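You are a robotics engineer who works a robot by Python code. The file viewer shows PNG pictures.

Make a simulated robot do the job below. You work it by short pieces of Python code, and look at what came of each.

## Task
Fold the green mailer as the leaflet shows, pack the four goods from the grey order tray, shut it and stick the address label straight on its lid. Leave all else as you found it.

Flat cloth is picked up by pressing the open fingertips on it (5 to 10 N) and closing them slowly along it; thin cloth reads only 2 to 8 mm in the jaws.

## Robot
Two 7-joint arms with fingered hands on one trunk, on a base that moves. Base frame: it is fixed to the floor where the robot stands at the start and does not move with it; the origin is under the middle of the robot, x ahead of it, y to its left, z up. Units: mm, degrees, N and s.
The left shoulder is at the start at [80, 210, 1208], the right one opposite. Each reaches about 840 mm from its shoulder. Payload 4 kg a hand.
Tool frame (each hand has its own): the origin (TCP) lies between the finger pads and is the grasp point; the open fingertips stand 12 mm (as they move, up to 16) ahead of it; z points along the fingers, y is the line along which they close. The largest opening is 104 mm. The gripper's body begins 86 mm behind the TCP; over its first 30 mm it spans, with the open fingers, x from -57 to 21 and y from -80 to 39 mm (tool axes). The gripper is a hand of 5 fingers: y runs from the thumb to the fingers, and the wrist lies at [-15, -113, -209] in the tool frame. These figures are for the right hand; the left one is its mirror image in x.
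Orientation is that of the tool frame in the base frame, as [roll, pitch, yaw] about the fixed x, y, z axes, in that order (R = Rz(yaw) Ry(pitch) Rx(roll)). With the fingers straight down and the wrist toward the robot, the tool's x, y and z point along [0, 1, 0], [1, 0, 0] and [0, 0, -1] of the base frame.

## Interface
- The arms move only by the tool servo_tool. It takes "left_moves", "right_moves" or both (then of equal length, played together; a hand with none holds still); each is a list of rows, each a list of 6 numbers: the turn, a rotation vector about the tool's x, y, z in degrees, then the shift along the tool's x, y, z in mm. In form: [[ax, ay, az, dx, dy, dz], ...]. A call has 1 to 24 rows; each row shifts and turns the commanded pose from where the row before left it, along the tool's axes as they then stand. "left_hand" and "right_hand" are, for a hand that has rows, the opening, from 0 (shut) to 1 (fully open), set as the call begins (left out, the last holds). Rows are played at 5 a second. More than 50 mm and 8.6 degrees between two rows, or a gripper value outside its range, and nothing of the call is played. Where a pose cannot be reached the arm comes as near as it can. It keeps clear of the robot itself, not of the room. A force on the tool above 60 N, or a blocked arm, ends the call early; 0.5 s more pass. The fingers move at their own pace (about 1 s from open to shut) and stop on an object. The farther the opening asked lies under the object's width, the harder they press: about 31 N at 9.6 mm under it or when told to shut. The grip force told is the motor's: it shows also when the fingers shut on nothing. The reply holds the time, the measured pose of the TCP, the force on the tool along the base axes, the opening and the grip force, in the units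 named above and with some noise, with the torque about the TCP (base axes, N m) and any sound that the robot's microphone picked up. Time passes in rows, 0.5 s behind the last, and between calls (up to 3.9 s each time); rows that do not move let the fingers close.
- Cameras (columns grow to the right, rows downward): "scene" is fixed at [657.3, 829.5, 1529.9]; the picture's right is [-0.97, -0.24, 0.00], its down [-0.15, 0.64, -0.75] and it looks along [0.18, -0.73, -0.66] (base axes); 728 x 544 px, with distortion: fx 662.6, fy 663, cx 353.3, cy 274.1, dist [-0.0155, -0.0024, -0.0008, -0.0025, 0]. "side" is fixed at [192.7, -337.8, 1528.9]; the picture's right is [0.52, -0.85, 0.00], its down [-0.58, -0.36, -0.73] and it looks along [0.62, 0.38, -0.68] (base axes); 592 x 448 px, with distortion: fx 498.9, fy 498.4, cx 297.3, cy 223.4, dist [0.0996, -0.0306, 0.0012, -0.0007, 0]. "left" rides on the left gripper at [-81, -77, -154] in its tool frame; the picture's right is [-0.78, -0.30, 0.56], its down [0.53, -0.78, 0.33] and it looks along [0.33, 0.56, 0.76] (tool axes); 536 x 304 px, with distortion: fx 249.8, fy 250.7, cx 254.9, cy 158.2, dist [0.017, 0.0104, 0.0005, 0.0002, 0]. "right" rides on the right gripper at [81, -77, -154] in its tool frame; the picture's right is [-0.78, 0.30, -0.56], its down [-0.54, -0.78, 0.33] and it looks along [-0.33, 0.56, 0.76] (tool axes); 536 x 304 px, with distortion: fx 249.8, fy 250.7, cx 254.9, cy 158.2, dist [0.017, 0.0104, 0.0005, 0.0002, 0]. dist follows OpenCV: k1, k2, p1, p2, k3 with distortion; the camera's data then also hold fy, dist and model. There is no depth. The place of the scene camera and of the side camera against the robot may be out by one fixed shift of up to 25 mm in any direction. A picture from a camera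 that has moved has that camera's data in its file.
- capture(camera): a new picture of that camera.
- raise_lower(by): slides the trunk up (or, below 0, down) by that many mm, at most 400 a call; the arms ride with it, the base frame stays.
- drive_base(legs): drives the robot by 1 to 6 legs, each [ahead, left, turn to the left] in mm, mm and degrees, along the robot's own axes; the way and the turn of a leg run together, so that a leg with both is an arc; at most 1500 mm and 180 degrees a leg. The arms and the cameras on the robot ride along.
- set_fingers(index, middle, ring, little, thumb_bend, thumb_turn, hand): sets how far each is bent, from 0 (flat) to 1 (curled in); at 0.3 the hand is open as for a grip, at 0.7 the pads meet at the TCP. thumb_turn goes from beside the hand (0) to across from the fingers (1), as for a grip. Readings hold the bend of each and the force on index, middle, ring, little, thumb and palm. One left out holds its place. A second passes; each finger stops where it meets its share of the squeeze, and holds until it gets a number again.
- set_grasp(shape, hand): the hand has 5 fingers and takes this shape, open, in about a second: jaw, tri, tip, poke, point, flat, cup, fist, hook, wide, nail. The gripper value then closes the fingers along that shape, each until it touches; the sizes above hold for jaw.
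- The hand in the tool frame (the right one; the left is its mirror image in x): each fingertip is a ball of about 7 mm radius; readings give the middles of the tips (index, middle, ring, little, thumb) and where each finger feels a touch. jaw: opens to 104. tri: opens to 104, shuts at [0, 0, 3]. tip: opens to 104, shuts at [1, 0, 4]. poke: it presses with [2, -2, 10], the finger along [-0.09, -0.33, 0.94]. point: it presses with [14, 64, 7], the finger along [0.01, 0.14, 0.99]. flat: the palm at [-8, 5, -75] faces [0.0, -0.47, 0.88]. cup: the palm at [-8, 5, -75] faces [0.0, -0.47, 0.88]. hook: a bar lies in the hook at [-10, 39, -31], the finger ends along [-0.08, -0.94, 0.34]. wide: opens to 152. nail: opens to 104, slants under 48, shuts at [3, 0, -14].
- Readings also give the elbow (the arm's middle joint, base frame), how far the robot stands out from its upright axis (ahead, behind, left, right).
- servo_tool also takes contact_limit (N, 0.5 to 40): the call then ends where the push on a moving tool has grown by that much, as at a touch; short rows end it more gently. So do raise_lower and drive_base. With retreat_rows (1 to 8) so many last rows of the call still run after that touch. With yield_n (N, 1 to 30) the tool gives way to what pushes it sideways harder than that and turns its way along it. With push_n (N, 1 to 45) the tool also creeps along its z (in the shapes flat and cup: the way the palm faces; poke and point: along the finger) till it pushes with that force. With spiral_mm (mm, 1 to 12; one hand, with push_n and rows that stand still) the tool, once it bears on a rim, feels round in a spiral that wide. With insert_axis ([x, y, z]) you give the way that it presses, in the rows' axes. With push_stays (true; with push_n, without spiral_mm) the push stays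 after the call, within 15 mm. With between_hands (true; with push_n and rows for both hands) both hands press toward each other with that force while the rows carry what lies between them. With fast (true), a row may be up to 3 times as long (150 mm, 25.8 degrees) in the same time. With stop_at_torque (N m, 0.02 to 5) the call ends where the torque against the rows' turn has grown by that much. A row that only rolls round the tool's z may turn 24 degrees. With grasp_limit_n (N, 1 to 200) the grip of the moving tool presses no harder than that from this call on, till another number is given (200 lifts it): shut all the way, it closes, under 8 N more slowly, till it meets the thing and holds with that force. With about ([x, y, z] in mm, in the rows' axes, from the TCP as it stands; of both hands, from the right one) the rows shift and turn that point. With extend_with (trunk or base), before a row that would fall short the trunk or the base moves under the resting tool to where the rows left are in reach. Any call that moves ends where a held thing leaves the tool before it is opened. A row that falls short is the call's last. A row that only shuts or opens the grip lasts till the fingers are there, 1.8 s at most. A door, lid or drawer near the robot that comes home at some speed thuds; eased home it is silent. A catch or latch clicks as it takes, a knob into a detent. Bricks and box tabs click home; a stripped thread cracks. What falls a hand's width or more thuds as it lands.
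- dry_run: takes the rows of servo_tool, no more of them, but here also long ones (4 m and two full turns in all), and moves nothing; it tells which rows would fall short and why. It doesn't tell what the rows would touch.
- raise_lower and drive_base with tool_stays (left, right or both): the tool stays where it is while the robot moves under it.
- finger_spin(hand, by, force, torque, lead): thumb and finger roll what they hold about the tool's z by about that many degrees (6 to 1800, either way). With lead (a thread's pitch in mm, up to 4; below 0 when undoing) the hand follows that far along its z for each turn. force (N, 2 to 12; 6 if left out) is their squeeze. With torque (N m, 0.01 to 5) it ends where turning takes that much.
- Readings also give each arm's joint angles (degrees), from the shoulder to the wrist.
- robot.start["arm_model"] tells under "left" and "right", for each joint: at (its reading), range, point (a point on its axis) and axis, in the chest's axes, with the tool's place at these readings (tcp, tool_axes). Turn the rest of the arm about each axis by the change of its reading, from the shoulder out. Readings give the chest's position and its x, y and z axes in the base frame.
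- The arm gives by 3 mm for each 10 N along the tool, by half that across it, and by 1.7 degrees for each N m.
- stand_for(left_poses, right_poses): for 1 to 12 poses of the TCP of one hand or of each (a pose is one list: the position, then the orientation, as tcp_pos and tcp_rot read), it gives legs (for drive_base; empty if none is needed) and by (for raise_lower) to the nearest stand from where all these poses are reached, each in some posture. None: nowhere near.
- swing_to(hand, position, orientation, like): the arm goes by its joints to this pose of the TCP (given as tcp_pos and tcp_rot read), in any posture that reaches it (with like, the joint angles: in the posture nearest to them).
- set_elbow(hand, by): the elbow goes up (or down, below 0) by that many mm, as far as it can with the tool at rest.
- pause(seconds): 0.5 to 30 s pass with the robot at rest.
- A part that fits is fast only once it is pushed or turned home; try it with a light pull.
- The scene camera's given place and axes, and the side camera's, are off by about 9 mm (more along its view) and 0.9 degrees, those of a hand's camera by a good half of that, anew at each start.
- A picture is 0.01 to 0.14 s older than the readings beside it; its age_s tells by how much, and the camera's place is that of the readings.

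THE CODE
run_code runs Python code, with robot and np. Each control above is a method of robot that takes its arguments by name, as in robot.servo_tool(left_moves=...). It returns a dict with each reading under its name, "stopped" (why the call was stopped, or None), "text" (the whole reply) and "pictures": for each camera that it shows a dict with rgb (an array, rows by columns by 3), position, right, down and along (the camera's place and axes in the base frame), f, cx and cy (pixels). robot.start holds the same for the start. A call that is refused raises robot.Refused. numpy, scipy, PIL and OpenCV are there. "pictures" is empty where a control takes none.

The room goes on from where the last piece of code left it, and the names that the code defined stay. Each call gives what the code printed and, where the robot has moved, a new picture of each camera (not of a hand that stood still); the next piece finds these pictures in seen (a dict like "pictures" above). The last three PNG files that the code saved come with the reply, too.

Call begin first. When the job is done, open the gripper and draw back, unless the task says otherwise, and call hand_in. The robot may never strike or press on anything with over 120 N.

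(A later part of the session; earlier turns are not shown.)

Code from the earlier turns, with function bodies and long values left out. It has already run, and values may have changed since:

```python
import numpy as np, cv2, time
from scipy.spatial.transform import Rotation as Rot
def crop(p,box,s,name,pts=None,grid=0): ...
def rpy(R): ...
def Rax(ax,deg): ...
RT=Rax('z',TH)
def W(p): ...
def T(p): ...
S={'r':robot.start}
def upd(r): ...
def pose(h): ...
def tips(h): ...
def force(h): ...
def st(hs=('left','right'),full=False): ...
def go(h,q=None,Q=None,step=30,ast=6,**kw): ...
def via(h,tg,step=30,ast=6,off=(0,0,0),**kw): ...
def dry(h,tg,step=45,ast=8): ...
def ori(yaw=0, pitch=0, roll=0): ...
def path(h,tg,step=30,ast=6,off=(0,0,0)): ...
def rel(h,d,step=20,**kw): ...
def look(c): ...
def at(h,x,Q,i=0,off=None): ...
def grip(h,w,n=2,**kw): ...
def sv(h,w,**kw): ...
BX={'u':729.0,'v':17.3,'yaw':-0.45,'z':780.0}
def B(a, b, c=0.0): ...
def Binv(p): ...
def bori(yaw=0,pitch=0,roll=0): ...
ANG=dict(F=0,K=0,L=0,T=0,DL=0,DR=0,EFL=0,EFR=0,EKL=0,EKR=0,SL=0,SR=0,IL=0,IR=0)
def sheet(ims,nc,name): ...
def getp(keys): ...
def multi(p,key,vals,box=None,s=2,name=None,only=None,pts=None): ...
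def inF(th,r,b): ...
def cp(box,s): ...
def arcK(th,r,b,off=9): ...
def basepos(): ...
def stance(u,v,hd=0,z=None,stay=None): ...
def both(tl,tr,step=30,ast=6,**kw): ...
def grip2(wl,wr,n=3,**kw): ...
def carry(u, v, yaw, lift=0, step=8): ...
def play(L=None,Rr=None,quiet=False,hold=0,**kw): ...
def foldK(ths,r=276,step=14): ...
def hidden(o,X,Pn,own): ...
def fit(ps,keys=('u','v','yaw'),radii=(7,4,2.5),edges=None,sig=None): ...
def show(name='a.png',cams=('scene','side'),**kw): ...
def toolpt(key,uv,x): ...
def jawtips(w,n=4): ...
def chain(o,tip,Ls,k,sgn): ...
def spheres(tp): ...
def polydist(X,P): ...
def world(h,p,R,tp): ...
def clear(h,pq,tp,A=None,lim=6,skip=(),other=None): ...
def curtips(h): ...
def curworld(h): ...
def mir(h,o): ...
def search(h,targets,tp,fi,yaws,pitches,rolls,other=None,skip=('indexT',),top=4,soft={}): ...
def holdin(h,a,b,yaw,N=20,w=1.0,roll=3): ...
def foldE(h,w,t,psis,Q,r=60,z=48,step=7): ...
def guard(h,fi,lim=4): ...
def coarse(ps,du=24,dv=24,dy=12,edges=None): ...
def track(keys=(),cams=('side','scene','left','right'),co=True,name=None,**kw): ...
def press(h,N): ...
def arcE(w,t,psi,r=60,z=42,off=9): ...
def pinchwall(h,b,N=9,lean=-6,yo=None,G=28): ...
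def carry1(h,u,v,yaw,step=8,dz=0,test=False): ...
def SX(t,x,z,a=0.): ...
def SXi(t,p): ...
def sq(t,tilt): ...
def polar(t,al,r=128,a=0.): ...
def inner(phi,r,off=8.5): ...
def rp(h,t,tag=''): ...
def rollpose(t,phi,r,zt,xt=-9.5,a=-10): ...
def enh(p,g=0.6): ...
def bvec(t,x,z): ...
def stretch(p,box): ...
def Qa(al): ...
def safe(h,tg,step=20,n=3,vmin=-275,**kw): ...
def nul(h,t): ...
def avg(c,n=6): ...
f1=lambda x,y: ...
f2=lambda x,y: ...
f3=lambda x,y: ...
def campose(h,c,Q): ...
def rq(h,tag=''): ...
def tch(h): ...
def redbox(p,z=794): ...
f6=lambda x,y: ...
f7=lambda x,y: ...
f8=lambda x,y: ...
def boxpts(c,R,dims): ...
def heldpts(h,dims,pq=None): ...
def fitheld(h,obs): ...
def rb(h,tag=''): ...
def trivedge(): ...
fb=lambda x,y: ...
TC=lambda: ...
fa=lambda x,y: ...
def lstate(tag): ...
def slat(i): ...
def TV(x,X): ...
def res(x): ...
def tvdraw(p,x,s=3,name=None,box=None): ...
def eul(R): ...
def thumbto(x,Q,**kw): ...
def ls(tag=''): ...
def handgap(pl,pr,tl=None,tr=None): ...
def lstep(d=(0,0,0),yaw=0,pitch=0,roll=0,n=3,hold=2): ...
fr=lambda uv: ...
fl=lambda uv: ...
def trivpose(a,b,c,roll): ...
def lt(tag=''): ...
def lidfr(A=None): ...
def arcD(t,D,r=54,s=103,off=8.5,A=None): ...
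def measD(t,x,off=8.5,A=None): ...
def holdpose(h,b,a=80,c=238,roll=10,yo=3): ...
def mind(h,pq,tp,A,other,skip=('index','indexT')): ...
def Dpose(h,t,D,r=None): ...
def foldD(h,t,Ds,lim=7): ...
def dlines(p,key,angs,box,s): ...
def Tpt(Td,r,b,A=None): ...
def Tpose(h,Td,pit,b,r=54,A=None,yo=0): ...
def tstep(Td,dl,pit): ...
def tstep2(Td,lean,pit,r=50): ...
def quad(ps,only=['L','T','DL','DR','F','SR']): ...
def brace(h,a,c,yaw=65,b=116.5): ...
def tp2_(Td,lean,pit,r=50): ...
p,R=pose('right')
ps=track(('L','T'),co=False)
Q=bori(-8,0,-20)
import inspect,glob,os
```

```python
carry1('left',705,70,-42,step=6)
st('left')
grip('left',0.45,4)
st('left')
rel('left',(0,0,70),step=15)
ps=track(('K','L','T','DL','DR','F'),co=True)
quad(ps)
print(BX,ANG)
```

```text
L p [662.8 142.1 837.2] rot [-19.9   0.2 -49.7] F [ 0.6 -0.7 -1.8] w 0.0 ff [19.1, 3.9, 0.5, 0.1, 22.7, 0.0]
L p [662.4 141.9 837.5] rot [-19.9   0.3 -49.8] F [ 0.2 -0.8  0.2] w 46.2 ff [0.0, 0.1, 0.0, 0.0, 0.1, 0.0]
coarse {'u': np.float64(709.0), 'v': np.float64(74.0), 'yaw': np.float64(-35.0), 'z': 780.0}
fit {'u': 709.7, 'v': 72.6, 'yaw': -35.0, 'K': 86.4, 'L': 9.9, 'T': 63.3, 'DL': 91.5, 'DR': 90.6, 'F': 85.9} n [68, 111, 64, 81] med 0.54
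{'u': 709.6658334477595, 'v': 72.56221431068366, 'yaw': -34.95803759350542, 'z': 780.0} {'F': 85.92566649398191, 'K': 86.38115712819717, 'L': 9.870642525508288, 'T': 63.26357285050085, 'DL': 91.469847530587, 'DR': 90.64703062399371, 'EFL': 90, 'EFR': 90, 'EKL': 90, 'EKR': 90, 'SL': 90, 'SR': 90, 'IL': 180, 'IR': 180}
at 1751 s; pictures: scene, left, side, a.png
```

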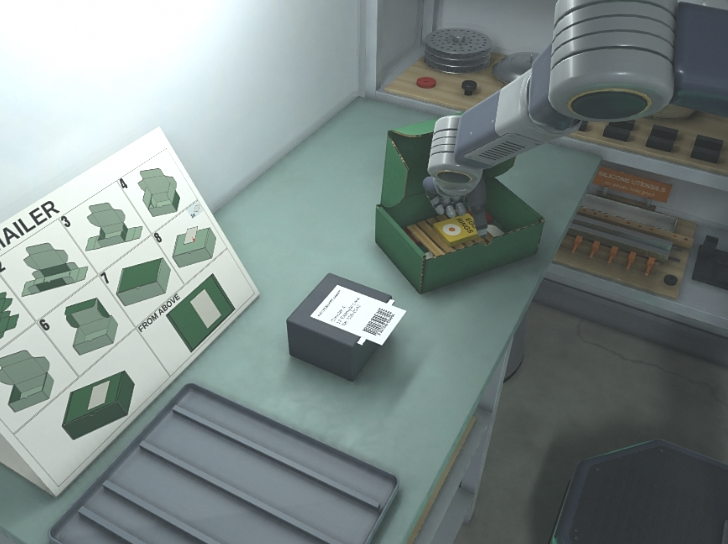

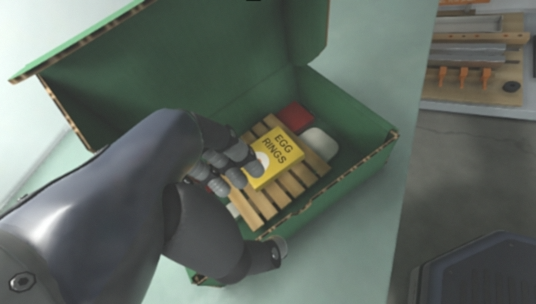

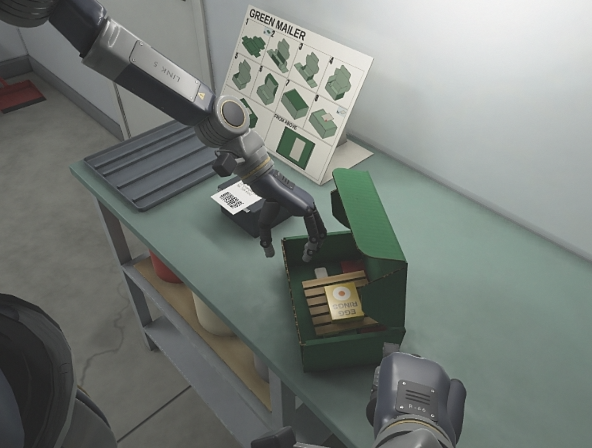

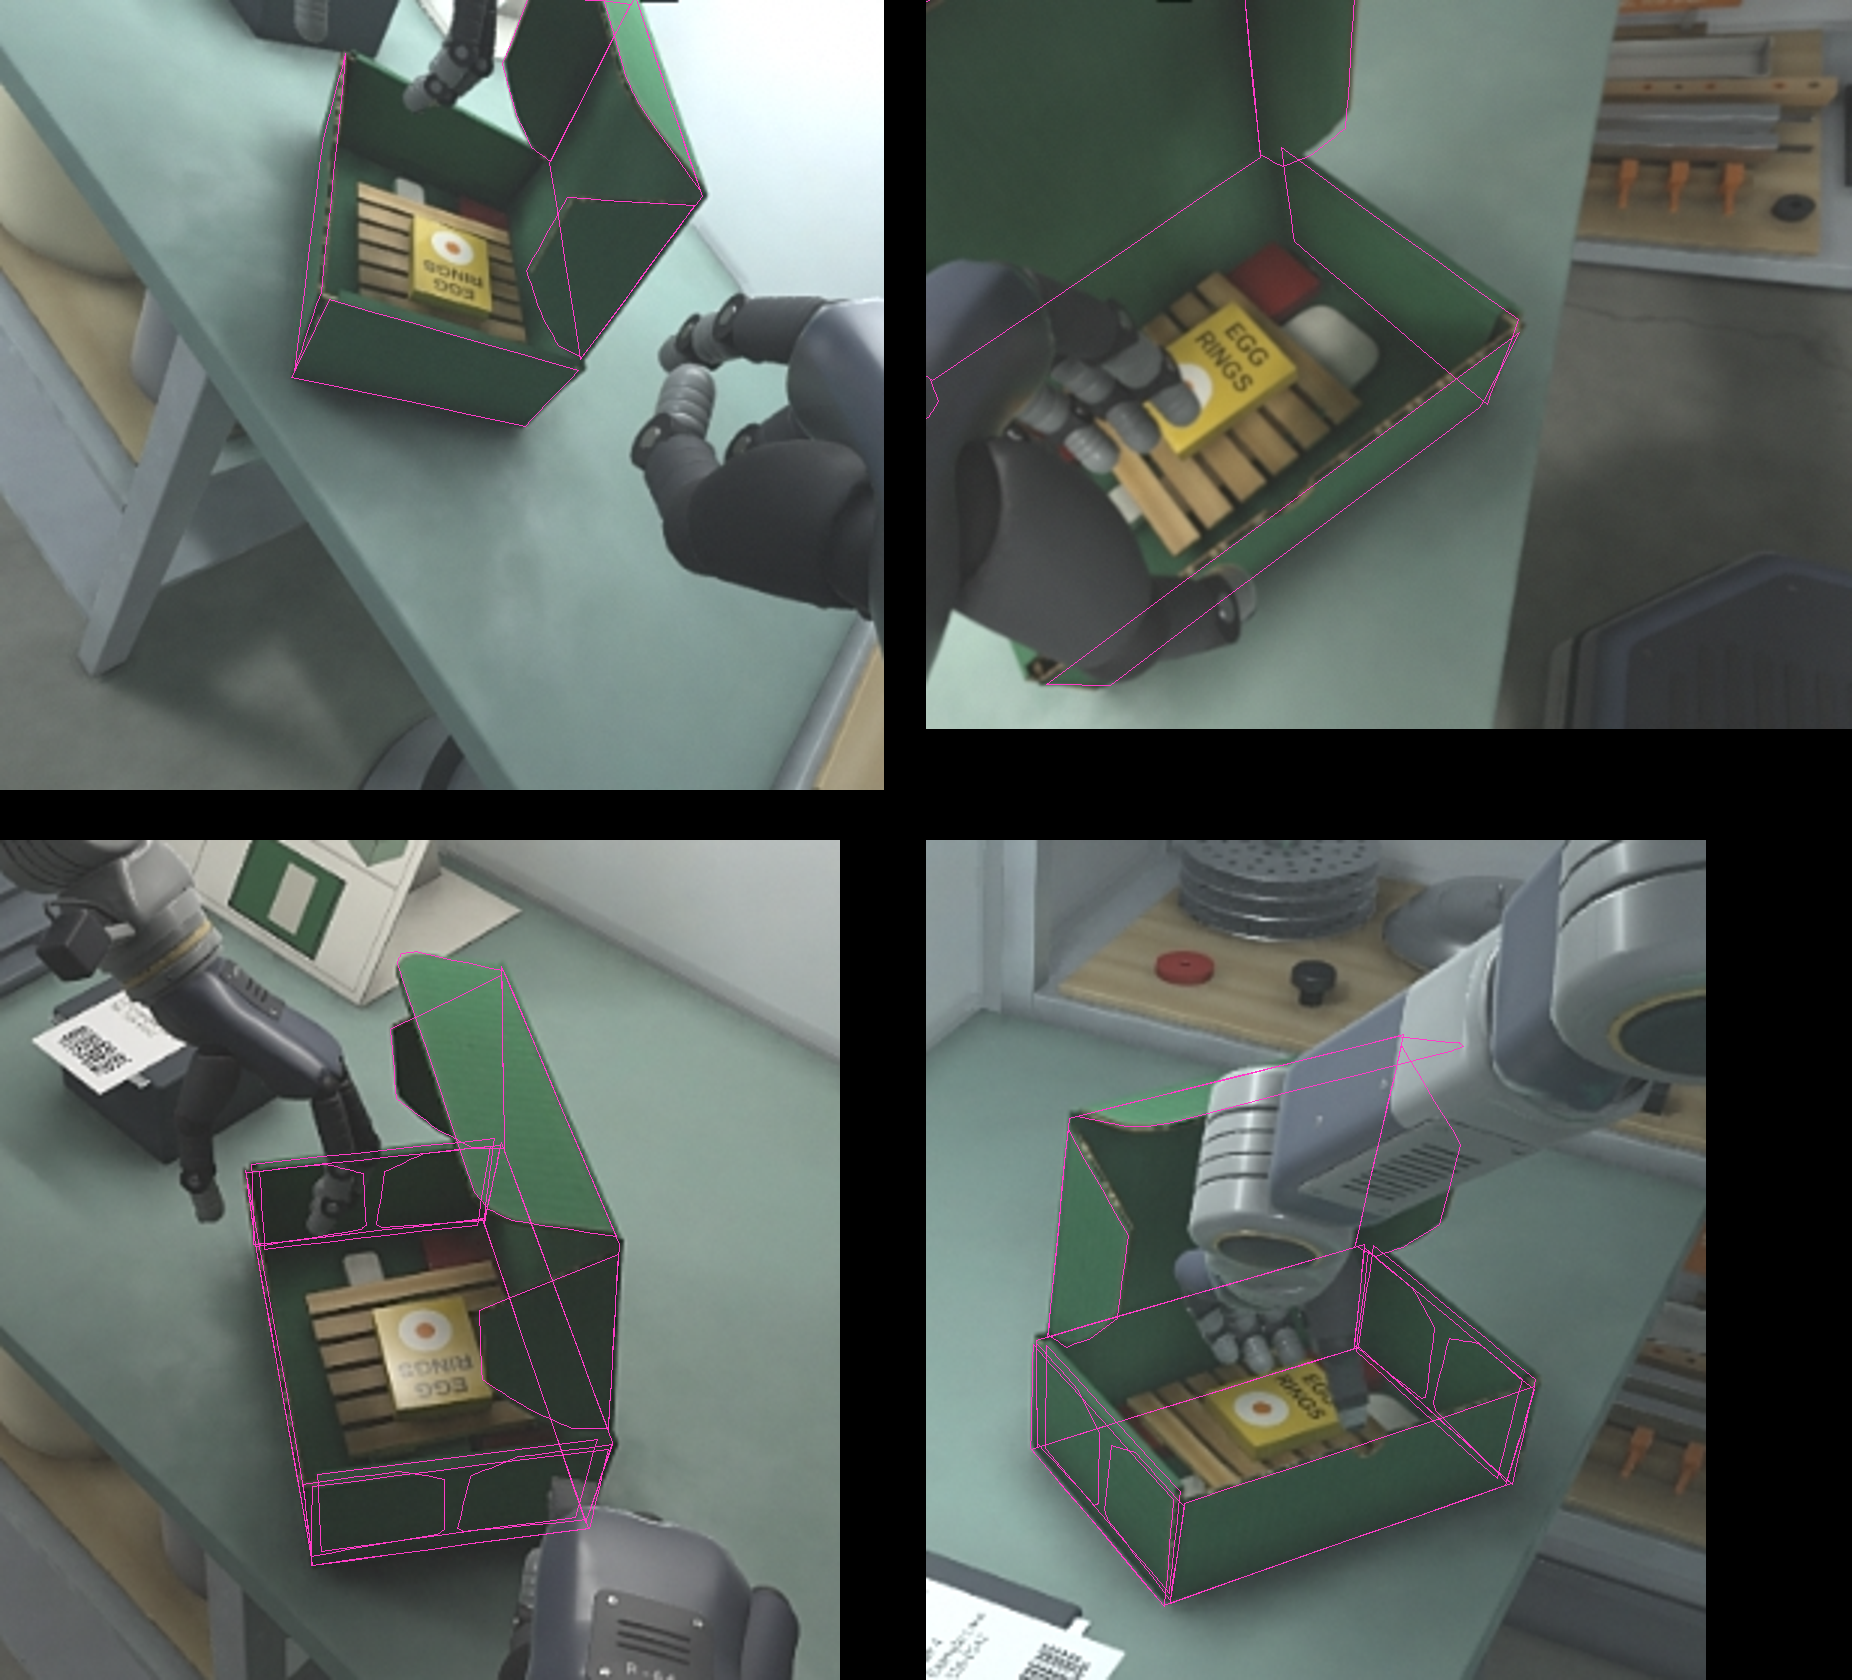

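```python
tpR=curtips('right'); print(tpR)
res=[]
for b in (-10,-30):
  for yaw in (30,45,60,75,90):
    for pit in (0,-15,-30):
      for roll in (0,15,30,-15):
        pq=at('right',B(86,b,48),ori(yaw,pit,roll))
        c=clear('right',pq,tpR,lim=40,skip=('indexT',))
        c={k:v for k,v in c.items() if k!='index-K'}
        m=min(c.values()) if c else 40
        wr=pq[0]+pq[1]@[-15,-113,-209]
        sh=np.array([basepos()[0]+80,basepos()[1]-210,basepos()[3]])
        res.append((m,round(np.linalg.norm(wr-sh)),b,yaw,pit,roll,wr.round(),min(c,key=c.get) if c else None))
res=[r for r in res if r[0]>4]
res.sort(key=lambda r:r[1])
for r in res[:25]: print(r)
print(basepos())
```

```text
[[ 12.7  62.2  -0.5]
 [ -9.8  -6.8 -58.1]
 [-24.9  -9.  -61.8]
 [-37.3  -9.5 -67.5]
 [ 18.6  31.  -26.6]]
(6, 638, -30, 60, 0, 30, array([ 786., -217.,  995.]), 'thumbT-K')
(6, 646, -10, 60, 0, 30, array([ 798., -201.,  995.]), 'thumbT-K')
(6, 650, -30, 75, -15, 15, array([ 784., -234.,  970.]), 'index-L')
(7, 652, -30, 60, -15, 30, array([ 768., -249.,  944.]), 'thumbT-K')
(6, 657, -10, 75, -15, 15, array([ 796., -218.,  970.]), 'index-L')
(7, 658, -10, 60, -15, 30, array([ 779., -233.,  944.]), 'thumbT-K')
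(8, 678, -30, 60, -30, 30, array([ 756., -269.,  885.]), 'thumbT-K')
(9, 680, -30, 75, -30, 15, array([ 777., -263.,  909.]), 'index-L')
(8, 684, -10, 60, -30, 30, array([ 768., -253.,  885.]), 'thumbT-K')
(6, 684, -30, 90, -30, 0, array([ 791., -257.,  921.]), 'index-L')
(9, 686, -10, 75, -30, 15, array([ 788., -246.,  909.]), 'index-L')
(9, 686, -30, 75, 0, 30, array([ 841., -204.,  995.]), 'index-L')
(6, 691, -10, 90, -30, 0, array([ 802., -241.,  921.]), 'index-L')
(9, 695, -10, 75, 0, 30, array([ 853., -187.,  995.]), 'index-L')
(7, 700, -30, 90, -15, 15, array([ 844., -221.,  970.]), 'index-L')
(11, 705, -30, 75, -15, 30, array([ 832., -240.,  944.]), 'index-L')
(7, 709, -10, 90, -15, 15, array([ 855., -204.,  970.]), 'index-L')
(11, 712, -10, 75, -15, 30, array([ 843., -223.,  944.]), 'index-L')
(8, 729, -30, 90, 0, 30, array([ 891., -177.,  995.]), 'index-L')
(13, 733, -30, 75, -30, 30, array([ 826., -262.,  885.]), 'index-L')
(10, 734, -30, 90, -30, 15, array([ 844., -250.,  909.]), 'index-L')
(8, 739, -10, 90, 0, 30, array([ 903., -160.,  995.]), 'index-L')
(13, 740, -10, 75, -30, 30, array([ 837., -245.,  885.]), 'index-L')
(10, 741, -10, 90, -30, 15, array([ 855., -234.,  909.]), 'index-L')
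(11, 753, -30, 90, -15, 30, array([ 891., -214.,  944.]), 'index-L')
[ 138.5   87.4    0.1 1270.5]
at 1751 s; pictures: none, as the robot has not moved
```

```python
print(S['r']['text'])
def thumbpt(th,Td,r,b=-20,off=8.5):
    A={'L':180-th-ANG['K'],'T':Td}; o,d2,n2=lidfr(A); a3=np.radians(180-th+Td)
    d3=np.array([np.cos(a3),0,np.sin(a3)]); n3=np.array([-np.sin(a3),0,np.cos(a3)])
    return o+149*d2+r*d3-off*n3+[0,b,0],A
LP=[(84,63,52,-5),(75,70,50,-5),(60,76,48,-7),(45,78,46,-10),(38,85,45,-14),(32,95,43.5,-20),(27,102,42,-25),(21,102,42,-30)]
tpl=jawtips(0.51,5); print(tpl)
pqR=at('right',B(86,-20,48),ori(60,0,30)); wR=world('right',*pqR,tpR)
for th,Td,r,pit in LP:
    x,A=thumbpt(th,Td,r); Q=bori(0,pit,0); pq=at('left',B(*x),Q,off=mir('left',tpl[4]))
    print(th,Td,x,(pq[0]+Q@[15,-113,-209]).round(),clear('left',pq,tpl,A=A,lim=8,other=wR),clear('right',pqR,tpR,A=A,lim=6))
```

```text
t: 1751.0
left_tcp_pos: [676.7, -33.2, 908.0]
left_tcp_rot: [-179.7, 19.9, 25.3]
left_wrist_force: [-1.1, 0.0, 0.3]
left_torque: [0.02, -0.01, -0.03]
left_gripper_width: 46.2
left_finger_force: 0.1
left_shape: jaw
left_bend: [0.52, 0.52, 0.52, 0.52, 0.52, 1.0]
left_finger forces: [0.0, 0.0, 0.1, 0.1, 0.0, 0.0]
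left_fingertips: [[-5.9, 31.6, 3.8], [12.2, 30.1, 4.0], [27.4, 30.2, -0.1], [42.9, 32.2, -11.4], [0.1, -32.5, 2.7]]
left_joint angles: [23.7, 94.1, -136.9, 71.4, -4.0, 27.0, 121.5]
left_elbow: [581.7, 287.7, 1306.3]
right_tcp_pos: [459.2, -300.4, 998.2]
right_tcp_rot: [165.3, -0.2, 105.3]
right_wrist_force: [0.0, 0.0, -0.5]
right_torque: [0.02, 0.0, 0.04]
right_gripper_width: 95.9
right_finger_force: 0.1
right_shape: point
right_bend: [0.29, 1.0, 1.0, 1.0, 0.98, 0.87]
right_finger forces: [0.0, 0.1, 0.0, 0.1, 0.0, 0.0]
right_fingertips: [[12.7, 62.2, -0.5], [-9.8, -6.8, -58.1], [-24.9, -9.0, -61.8], [-37.3, -9.5, -67.5], [18.6, 31.0, -26.6]]
right_joint angles: [57.8, 3.1, -17.2, 125.7, 49.9, -100.2, -48.1]
right_elbow: [174.2, -176.4, 971.3]
left joints allow a turn about the tool's z of: [70.0, -20.0]
trunk travel left (down, up): [-645.0, 195.0]
robot x, y, heading: [156.4, 48.6, -14.9]
stands out: [603.0, 270.0, 418.0, 411.0]
chest position: [160.4, 44.3, 1270.5]
chest axes: [[0.967, -0.2549, -0.0022], [0.2549, 0.967, 0.0001], [0.0021, -0.0006, 1.0]]
[[6, 33.519999999999996, 4], [-11, 33.519999999999996, 4], [-27.5, 34.519999999999996, 0], [-43, 35.519999999999996, -13.8207], [0, -34.519999999999996, 2.5]]
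84 63 [ 20.6 -20.  249.1] [ 645.  112. 1233.] {'thumb-T': 5, 'thumbT-T': 0} {'index-K': 0, 'indexT-K': -3}
75 70 [ -5.9 -20.  231.1] [ 623.  127. 1215.] {'thumb-T': 6, 'thumbT-T': 0} {'index-K': 0, 'indexT-K': -3}
60 76 [-41.3 -20.  198.3] [ 588.  152. 1179.] {'thumb-T': 7, 'thumbT-T': 0} {'index-K': 0, 'indexT-K': -3}
45 78 [-66.9 -20.  161.8] [ 559.  172. 1136.] {'indexT-L': 3, 'middleT-L': 3, 'ringT-L': 6, 'thumb-T': 7, 'thumbT-T': 0} {'index-K': 0, 'indexT-K': -3}
38 85 [-72.6 -20.  139. ] [ 543.  183. 1105.] {'index-L': 5, 'indexT-L': 0, 'middle-L': 6, 'middleT-L': 0, 'ringT-L': 3, 'thumb-T': 7, 'thumbT-T': 0} {'index-K': 0, 'indexT-K': -3}
32 95 [-72.  -20.  118.4] [ 528.  193. 1070.] {'index-L': 5, 'indexT-L': 0, 'middle-L': 6, 'middleT-L': 0, 'ringT-L': 3, 'thumb-T': 6, 'thumbT-T': 0} {'index-K': 0, 'indexT-K': -3}
27 102 [-70.1 -20.  103.6] [ 518.  201. 1042.] {'index-L': 7, 'indexT-L': 1, 'middle-L': 7, 'middleT-L': 1, 'ringT-L': 5, 'thumb-T': 6, 'thumbT-T': 0} {'index-K': 0, 'indexT-K': -3}
21 102 [-72.4 -20.   87.6] [ 505.  209. 1012.] {'thumbT-F': 8, 'index-L': 6, 'indexT-L': 1, 'middle-L': 7, 'middleT-L': 1, 'ringT-L': 4, 'thumb-T': 6, 'thumbT-T': 0} {'index-K': 0, 'indexT-K': -3}
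at 1751 s; pictures: none, as the robot has not moved
```

```python
via('left',[(B(-130,20,170),bori(-8,0,-12)),(B(-120,0,300),bori(0,-5,0))],step=25)
st('left')
stance(170,70,0,z=1225,stay='both')
st(full=True)
pqR=at('right',B(90,-20,48),ori(60,0,30))
pre=[(pqR[0]+Rax('z',BX['yaw'])@[25,-150,110],ori(50,-5,22)),(pqR[0]+Rax('z',BX['yaw'])@[30,0,50],pqR[1]),pqR]
print(dry('right',pre))
w=[]
for th,Td,r,pit in LP:
    x,A=thumbpt(th,Td,r); Q=bori(0,pit,0); w.append(at('left',B(*x),Q,off=mir('left',tpl[4])))
print(dry('left',w))
```

```text
L p [ 609.2  141.8 1079.4] rot [  0.2  -5.1 -35.2] F [-0.  -0.3  0.9] w 46.2 ff [0.0, 0.1, 0.0, 0.1, 0.1, 0.1]
base [ 172.6   65.7    0.3 1250.1]
L p [ 608.9  140.9 1080.4] rot [  0.   -5.2 -35.2] F [ 0.7  0.1 -0.5] w 46.2 ff [0.1, 0.0, 0.1, 0.1, 0.0, 0.1]
   j [-5.6, 36.3, -5.9, 120.5, -158.7, 114.9, 172.6] elbow [414.7 264.8 996. ] 
   tips [[631.5, 117.7, 1079.5], [640.7, 133.4, 1079.1], [649.2, 145.9, 1083.2], [659.0, 158.1, 1094.7], [582.7, 159.5, 1074.8]]
R p [ 519.7 -171.9  999.7] rot [  0.2 -14.7  30.2] F [-0.6 -0.2 -0.4] w 95.9 ff [0.1, 0.1, 0.0, 0.0, 0.0, 0.0]
   j [55.3, 0.3, -12.0, 134.0, 51.6, -105.7, -45.4] elbow [ 238.6 -128.9  949.1] 
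   tips [[565.2, -130.7, 1016.0], [506.3, -191.3, 1054.1], [511.3, -205.9, 1057.1], [515.9, -217.6, 1062.4], [530.4, -144.3, 1033.4]]
right hand would fall short: row 2, 3 (row 2: joint 4 at its end (1 is at the shoulder); short by 10.0 mm and 1.0 degrees; the last pose is in reach with the trunk moved by -150.0 mm; with extend_with the robot looks for a place from which the rows are in reach)
right fingertips at the last pose, as now bent (base frame): [[748.0, -194.0, 827.0], [734.0, -278.0, 866.0], [743.0, -290.0, 862.0], [752.0, -300.0, 861.0], [733.0, -223.0, 853.0]]
left hand would fall short: row 1, 2, 3 (row 1: joint 5, 7 at its end (1 is at the shoulder); short by 92.0 mm and 1.0 degrees; another posture of the arm reaches the last pose; with extend_with the robot looks for a place from which the rows are in reach)
left fingertips at the last pose, as now bent (base frame): [[675.0, -119.0, 898.0], [689.0, -106.0, 898.0], [700.0, -95.0, 901.0], [709.0, -82.0, 913.0], [645.0, -73.0, 868.0]]
at 1758 s; pictures: scene, left, side
```

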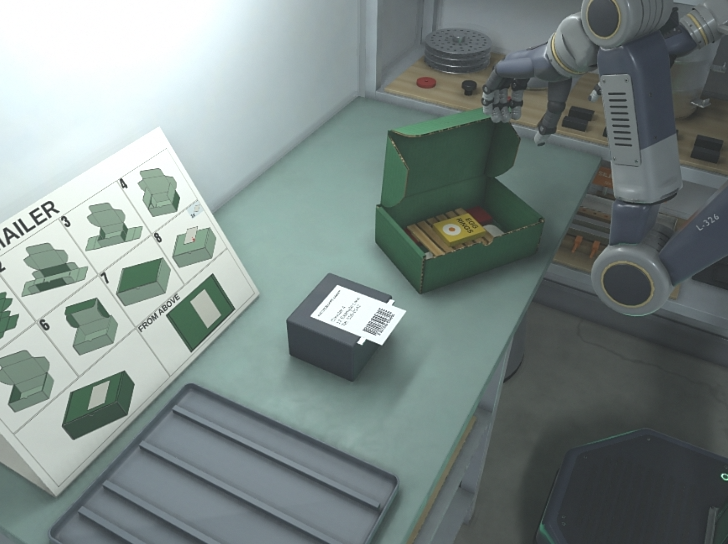

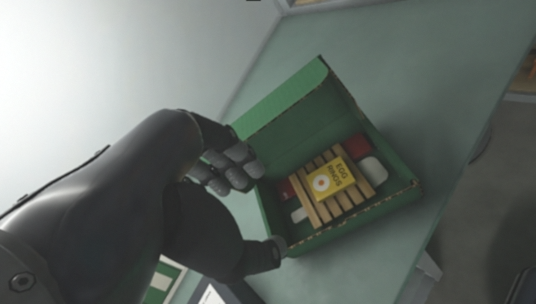

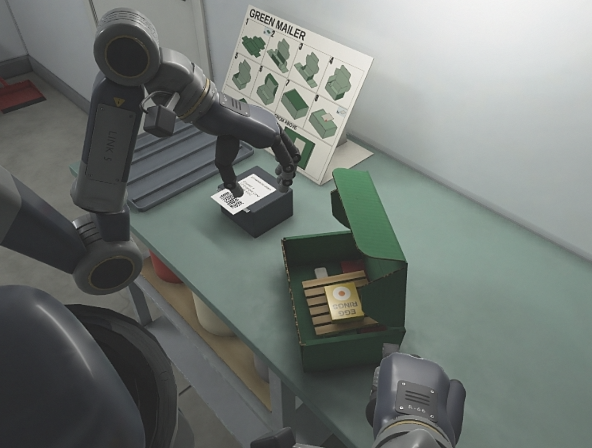

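```python
AM=robot.start['arm_model']; print(AM['left'])
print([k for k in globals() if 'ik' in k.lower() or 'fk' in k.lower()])
for pit in (-15,-20,-25,-30,-35):
    out=[]
    for th,Td,r,_ in LP[:5]:
        x,A=thumbpt(th,Td,r); Q=bori(0,pit,0); pq=at('left',B(*x),Q,off=mir('left',tpl[4]))
        out.append(clear('left',pq,tpl,A=A,lim=8).get('thumb-T'))
    print(pit,out)
```

```text
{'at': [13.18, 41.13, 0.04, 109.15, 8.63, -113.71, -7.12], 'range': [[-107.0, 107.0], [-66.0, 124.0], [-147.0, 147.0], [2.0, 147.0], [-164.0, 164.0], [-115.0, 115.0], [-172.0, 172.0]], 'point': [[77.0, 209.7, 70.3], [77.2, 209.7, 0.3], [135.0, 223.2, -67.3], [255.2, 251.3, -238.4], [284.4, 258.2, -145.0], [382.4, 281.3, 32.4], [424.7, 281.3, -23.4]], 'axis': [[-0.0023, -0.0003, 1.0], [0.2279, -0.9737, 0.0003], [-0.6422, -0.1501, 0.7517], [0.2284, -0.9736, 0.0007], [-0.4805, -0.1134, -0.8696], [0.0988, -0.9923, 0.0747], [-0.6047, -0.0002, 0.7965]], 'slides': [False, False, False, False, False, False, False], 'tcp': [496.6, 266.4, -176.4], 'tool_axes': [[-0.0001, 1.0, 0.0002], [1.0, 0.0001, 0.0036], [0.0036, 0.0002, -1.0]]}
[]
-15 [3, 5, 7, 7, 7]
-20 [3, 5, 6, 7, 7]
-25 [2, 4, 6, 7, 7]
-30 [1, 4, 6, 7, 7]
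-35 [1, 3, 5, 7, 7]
at 1758 s; pictures: none, as the robot has not moved
```

```python
src='''
from scipy.optimize import least_squares
def chest():
    r=S['r']; return T(r['chest position']), RT.T@np.array(r['chest axes']).T
def fk(h,q,ch=None):
    M=robot.start['arm_model'][h]; R=np.eye(3); t=np.zeros(3); pts=[]
    for i in range(7):
        a=np.array(M['axis'][i]); a=a/np.linalg.norm(a); p=np.array(M['point'][i]); pts.append(R@p+t)
        Ri=Rot.from_rotvec(a*np.radians(q[i]-M['at'][i])).as_matrix(); t=t+R@(p-Ri@p); R=R@Ri
    c,C=ch or chest()
    return c+C@(R@np.array(M['tcp'])+t), C@R@np.array(M['tool_axes']).T, c+np.array(pts)@C.T
def ik(h,pq,q0,ch=None,wc=0.6):
    rg=np.array(robot.start['arm_model'][h]['range']); mid=rg.mean(1); hw=(rg[:,1]-rg[:,0])/2; ch=ch or chest(); q0=np.clip(q0,rg[:,0]+.5,rg[:,1]-.5)
    def res(q):
        p,R,_=fk(h,q,ch); return np.concatenate([p-pq[0],np.degrees(Rot.from_matrix(pq[1].T@R).as_rotvec())*3,wc*((q-mid)/hw)**3,0.004*(q-q0)])
    s=least_squares(res,q0,bounds=(rg[:,0],rg[:,1]),max_nfev=60); e=np.linalg.norm(res(s.x)[:6])
    return s.x,e,float(np.min(hw-abs(s.x-mid)))
def postures(h,pq,n=14,ch=None):
    rg=np.array(robot.start['arm_model'][h]['range']); out=[]; rs=np.random.RandomState(1)
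    for k in range(n):
        q,e,m=ik(h,pq,rg[:,0]+(rg[:,1]-rg[:,0])*(0.15+0.7*rs.rand(7)),ch)
        if e<2 and all(np.abs(q-o[0]).max()>25 for o in out): out.append((q,m))
    return out
def follow(h,w,q,ch=None):
    ms=[]
    for pq in w:
        q,e,m=ik(h,pq,q,ch); ms.append(round(m) if e<2 else -round(e))
    return ms,q
'''
open('h20.py','w').write(src); exec(src)
p,R,pts=fk('left',S['r']['left_joint angles']); print(p,pose('left')[0],np.degrees(Rot.from_matrix(R.T@pose('left')[1]).magnitude()))
LP=[(84,63,55,-25),(75,70,52,-25),(60,76,50,-25),(45,78,47,-25),(38,85,45,-25),(32,95,43.5,-25),(27,102,42,-25),(21,102,42,-30)]
def lpath(LP,yo=0,roll=0):
    w=[]
    for th,Td,r,pit in LP:
        x,A=thumbpt(th,Td,r); Q=bori(yo,pit,roll); w.append(at('left',B(*x),Q,off=mir('left',tpl[4])))
    return w
c,C=chest()
for dz in (0,-50):
  ch=(c+[0,0,dz],C); w=lpath(LP)
  for q,m in postures('left',w[0],ch=ch):
    print('L',dz,q,fk('left',q,ch)[2][3],follow('left',w,q,ch))
  for q,m in postures('right',pqR,ch=ch): print('R',dz,q,m,fk('right',q,ch)[2][3])
```

```text
[ 607.4  140.6 1082. ] [ 608.9  140.9 1080.4] 0.08669673845086187
L 0 [  28.2   84.6  -98.2   97.3 -149.9   38.7 -115.5] [ 504.3  436.6 1225.1] ([15, 10, 3, 0, 0, 0, 0, 0], array([  69.7,   24.1, -105.9,   99.9, -164. ,   26. , -172. ]))
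L 0 [ -0.3  34.4 -27.2  97.3  19.1 -65.1  -0.2] [405.8 285.7 992.8] ([50, 45, 40, 38, 40, 43, 45, 47], array([ 17. ,  -2.8, -30.8, 100. ,  32.7, -37.3, -37.1]))
L 0 [-20.1  31.7  -0.8  97.3  14.  -68.2 -11.7] [383.3 229.4 984.5] ([47, 45, 40, 38, 40, 43, 45, 47], array([-10.5,  -2.4,  -4.4, 100. ,  32.3, -36.6, -35.3]))
L 0 [ 28.6  69.3 -84.7  97.3  31.  -46.6  45. ] [ 486.6  429.2 1142.6] ([50, 45, 40, 38, 40, 43, 45, 47], array([ 40.2,  -4. , -52.5, 100. ,  33.1, -38.3, -39.6]))
L 0 [-68.2  91.6 104.4  97.3 156.   60.6  88.5] [ 345.3   -8.5 1263.6] ([8, 4, 0, 0, -5, -9, -12, -23], array([-41.7,  91.9, 147. ,  98.4, 164. ,  74.1,  37.2]))
L 0 [-55.3  41.1  48.2  97.2   2.  -71.4 -35.6] [ 346.2  114.6 1015.6] ([44, 45, 40, 38, 40, 43, 45, 47], array([-36.3,  -2.5,  20.5, 100. ,  32. , -36. , -33.7]))
L 0 [ -12.9   32.   -10.1   97.2 -164.    67.2  172. ] [390.7 249.  985.6] ([0, 0, 0, 4, 5, 7, 8, 16], array([ -40.6,   -2.6,   24.6,  100. , -148.1,   35.9,  146.6]))
L -50 [  28.3   93.6  -95.6   98.5 -139.4   39.5 -117.1] [ 504.4  437.  1221.6] ([25, 19, 11, 4, 1, 0, 0, 0], array([  63.6,   27.3,  -99.1,  107.3, -164. ,   35. , -167.6]))
L -50 [  1.8  42.9 -30.2  98.5  22.2 -71.9   5. ] [442.2 293.5 969. ] ([44, 43, 37, 34, 35, 37, 39, 40], array([ 31.1,   0.8, -46.6, 107.3,  26.4, -45.1, -26.6]))
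L -50 [-20.1  38.9  -0.7  98.5  13.4 -76.4  -9.7] [413.6 218.3 954.4] ([39, 40, 37, 34, 35, 37, 39, 40], array([ -0.9,   0.6, -14.3, 107.3,  26.5, -45.3, -27.2]))
L -50 [ 27.5  75.4 -79.6  98.5  38.7 -51.3  43.1] [ 497.9  428.9 1121.4] ([49, 43, 37, 34, 35, 37, 39, 40], array([ 44.4,   1.1, -60.2, 107.3,  26.3, -45. , -26.2]))
L -50 [-69.5  94.7  96.6  98.5 148.5  63.4  96.3] [ 337.9   -9.9 1227. ] ([15, 11, 5, 0, 0, 0, -2, -13], array([-43.4, 101. , 147. , 106.2, 164. ,  73.2,  35.4]))
L -50 [-57.5  52.3  52.2  98.5  -6.  -78.4 -39.8] [ 362.1   75.  1007. ] ([36, 36, 37, 34, 35, 37, 39, 40], array([-37. ,   0.6,  22.1, 107.3,  26.5, -45.5, -27.7]))
L -50 [-39.6  41.7  25.4  98.5   5.1 -78.5 -22.7] [389.4 152.2 964.2] ([37, 37, 37, 34, 35, 37, 39, 40], array([-27. ,   0.6,  12.1, 107.3,  26.5, -45.5, -27.6]))
R -50 [  9.5  59.6 -11.5  19.9  55.6 -88.9 -60.1] 17.904017451140135 [ 497.8 -187.5 1031.7]
R -50 [  1.1  61.3  36.8  19.9  11.4 -93.  -66.4] 17.904108948823584 [ 508.3 -135.1 1042.1]
R -50 [ 16.8  64.5 -62.4  19.9 102.9 -80.9 -58.6] 17.909778645404927 [ 503.3 -236.5 1062.6]
R -50 [ -2.4  72.9 112.3  19.9 117.2  87.8 102.8] 17.894878247127693 [ 540.6 -111.5 1119.5]
R -50 [ -2.3  65.   66.1  19.9 -16.7 -92.8 -71.2] 17.907535382239146 [ 520.3 -113.2 1066.4]
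R -50 [ 14.5  61.8 -41.8  19.9 -96.6  84.3 121.6] 17.873249860758257 [ 499.  -219.7 1045.4]
at 1758 s; pictures: none, as the robot has not moved
```

```python
upd(robot.raise_lower(by=140)); print(basepos())
def swing(h,pq,like=None):
    kw={'like':[float(x) for x in like]} if like is not None else {}
    r=upd(robot.swing_to(hand=h,position=[float(x) for x in W(pq[0])],orientation=[float(x) for x in rpy(RT@pq[1])],**kw)); print(r['stopped']); return r
pq=(np.array([570,200,1230.]),bori(0,-25,0))
q,e,m=ik('left',pq,np.array([0,34,-27,97,19,-65,0.])); print(q,e,m)
swing('left',pq,q)
st('left',full=True)
stance(172,66,0,z=1200)
st(full=True)
```

```text
[ 172.6   65.7    0.3 1386.8]
[ 42.1  18.2 -29.8 138.   46.9 -93.9 -13.7] 0.008685377101802606 9.04913715442305
None
L p [ 569.4  199.6 1230.5] rot [ -0.1 -25.  -34.9] F [ 0.2 -0.4  0.1] w 46.4 ff [0.1, 0.1, 0.0, 0.0, 0.0, 0.0]
   j [40.2, 17.2, -27.6, 138.5, 46.5, -94.4, -14.5] elbow [ 300.7  331.4 1097.5] 
   tips [[590.9, 177.5, 1240.4], [601.5, 192.5, 1240.7], [608.3, 206.2, 1243.8], [614.0, 220.9, 1254.4], [546.3, 215.8, 1214.3]]
base [ 172.7   65.7    0.3 1198.6]
L p [ 569.3  199.7 1041.3] rot [ -0.1 -25.  -34.9] F [-1.1  0.5  0.2] w 46.4 ff [0.0, 0.0, 0.0, 0.1, 0.0, 0.0]
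   j [41.8, 17.9, -29.3, 138.6, 46.9, -94.3, -13.7] elbow [299.3 334.7 906.2] 
   tips [[590.8, 177.5, 1051.2], [601.4, 192.6, 1051.5], [608.2, 206.2, 1054.6], [613.9, 220.9, 1065.2], [546.1, 215.9, 1025.1]]
R p [ 521.4 -171.5  949.5] rot [  0.2 -14.7  30.2] F [-0.3  0.2  0.7] w 95.9 ff [0.1, 0.0, 0.0, 0.0, 0.0, 0.0]
   j [61.4, 0.9, -18.4, 134.0, 51.7, -105.8, -44.6] elbow [ 238.4 -132.3  901.5] 
   tips [[566.8, -130.3, 965.8], [508.0, -190.9, 1003.9], [513.0, -205.5, 1006.9], [517.6, -217.2, 1012.2], [532.1, -143.8, 983.2]]
at 1770 s; pictures: scene, right, left, side
```

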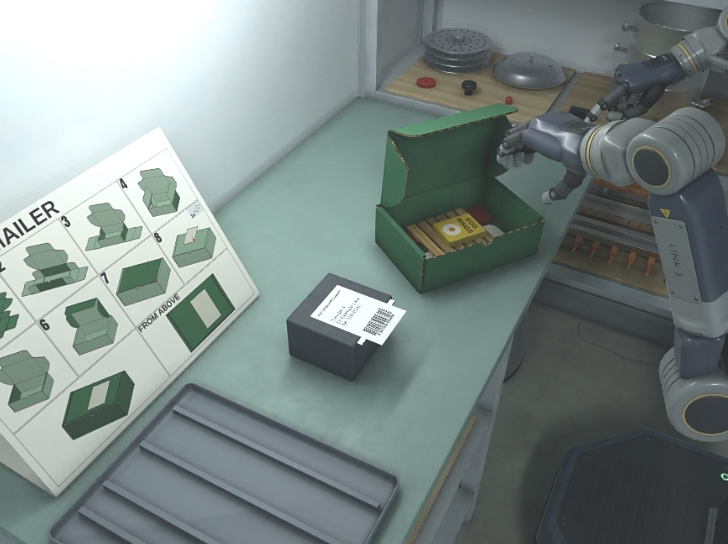

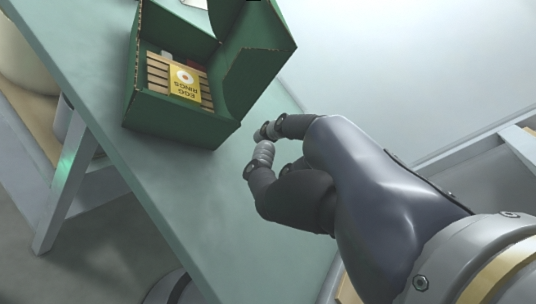

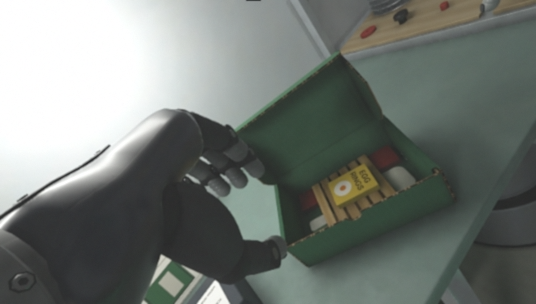

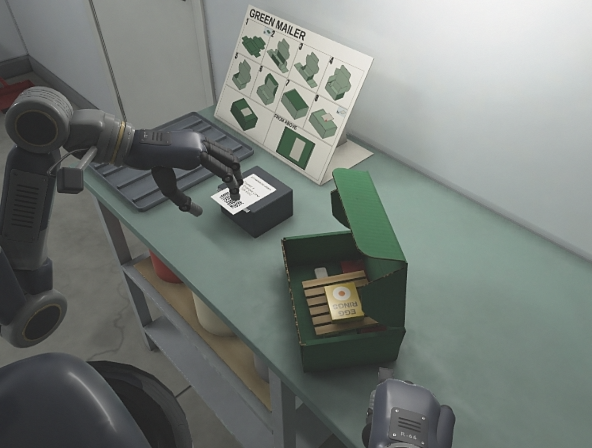

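```python
Q=ori(60,0,30)
tg=[at('right',[690,-140,930],ori(45,-10,15)),at('right',B(125,-70,90),ori(55,-3,27)),at('right',B(104,-20,52),Q),at('right',B(92,-20,48),Q)]
w=path('right',tg,20,5); bad={}
for pq in w:
    for k,v in clear('right',pq,tpR,lim=12).items(): bad[k]=min(bad.get(k,99),v)
print(bad); d=dry('right',tg); print(d)
if 'short' not in d.split('\n')[0] or 'no ' in d.split('\n')[0]:
    via('right',tg[:3],step=22); via('right',tg[3:],step=5,hold=2)
    st('right',full=True); print(Binv(tips('right')[0]),basepos())
```

```text
{'wrist-shelf': -37, 'index-K': 6, 'indexT-K': 3}
every row is in reach
right fingertips at the last pose, as now bent (base frame): [[748.0, -196.0, 829.0], [733.0, -279.0, 867.0], [743.0, -292.0, 863.0], [751.0, -301.0, 862.0], [732.0, -225.0, 854.0]]
R p [751.  -55.3 822.4] rot [30.  -0.1 59.8] F [-1.7 -0.1  0.1] w 95.9 ff [0.0, 0.0, 0.1, 0.0, 0.0, 0.0]
   j [12.7, 59.6, -25.3, 22.1, 68.0, -87.6, -58.2] elbow [ 493.4 -207.4 1034.1] 
   tips [[772.9, 3.9, 829.3], [780.0, -80.1, 867.8], [791.8, -89.5, 863.5], [803.3, -96.8, 862.2], [764.1, -27.1, 854.8]]
[ 91.2 -20.   49.3] [ 172.7   65.7    0.3 1198. ]
at 1775 s; pictures: scene, right, side
```

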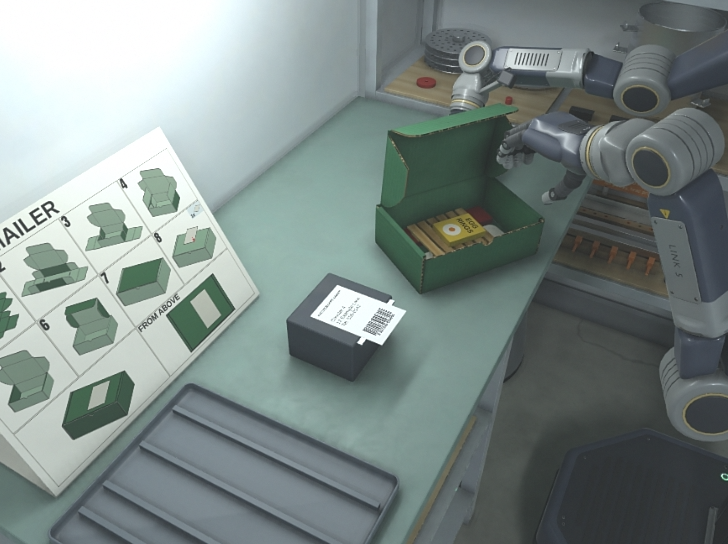

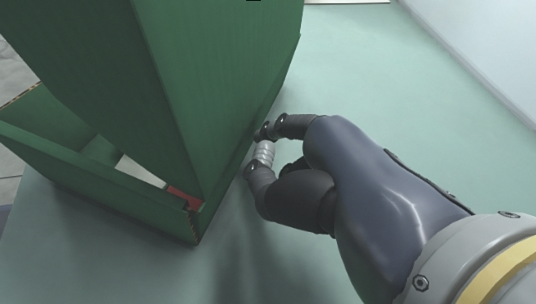

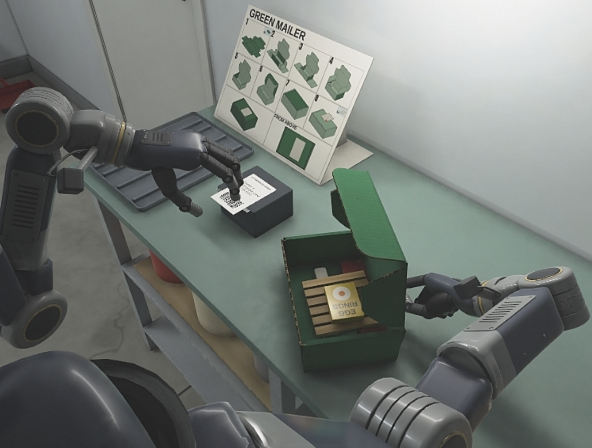

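```python
p0=robot.start['pictures']['scene']; p1=look('scene')
sheet([crop(p0,(370,0,728,300),2.4,None),crop(p1,(370,0,728,300),2.4,None)],2,'b.png')
grip('left',0.51,2)
tpl=curtips('left'); print(tpl)
w=lpath(LP)
via('left',[(w[0][0]+Rax('z',BX['yaw'])@[-100,0,35],w[0][1]),(w[0][0]+[0,0,25],w[0][1])],step=25)
via('left',[(w[0][0]+[0,0,5],w[0][1])],step=7,hold=1)
st(); print(Binv(tips('left')[4]))
print(dry('left',w))
ps=track(('K','L','T','DL','DR'),co=False); quad(ps)
```

```text
[[  6.3  33.7   4.5]
 [-10.9  34.5   4. ]
 [-28.2  34.3   0.5]
 [-43.   36.3 -11.4]
 [ -0.2 -34.1   4. ]]
L p [ 737.5   29.6 1052.8] rot [ -0.  -25.3 -35.4] F [-0.3 -0.1 -0.1] w 52.9 ff [0.0, 0.0, 0.1, 0.1, 0.1, 0.0]
R p [751.2 -55.4 822.4] rot [30.  -0.1 60. ] F [-0.5  0.8  0. ] w 95.9 ff [0.0, 0.1, 0.1, 0.0, 0.1, 0.0]
[ 18.3 -18.9 254.6]
every row is in reach
left fingertips at the last pose, as now bent (base frame): [[674.0, -119.0, 902.0], [688.0, -109.0, 902.0], [699.0, -97.0, 906.0], [708.0, -84.0, 917.0], [641.0, -71.0, 870.0]]
fit {'u': 709.7, 'v': 71.9, 'yaw': -35.2, 'K': 87.4, 'L': 7.2, 'T': 67.3, 'DL': 91.9, 'DR': 88.4} n [60, 126, 25, 21] med 0.45
at 1780 s; pictures: scene, left, side, b.png, a.png
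```

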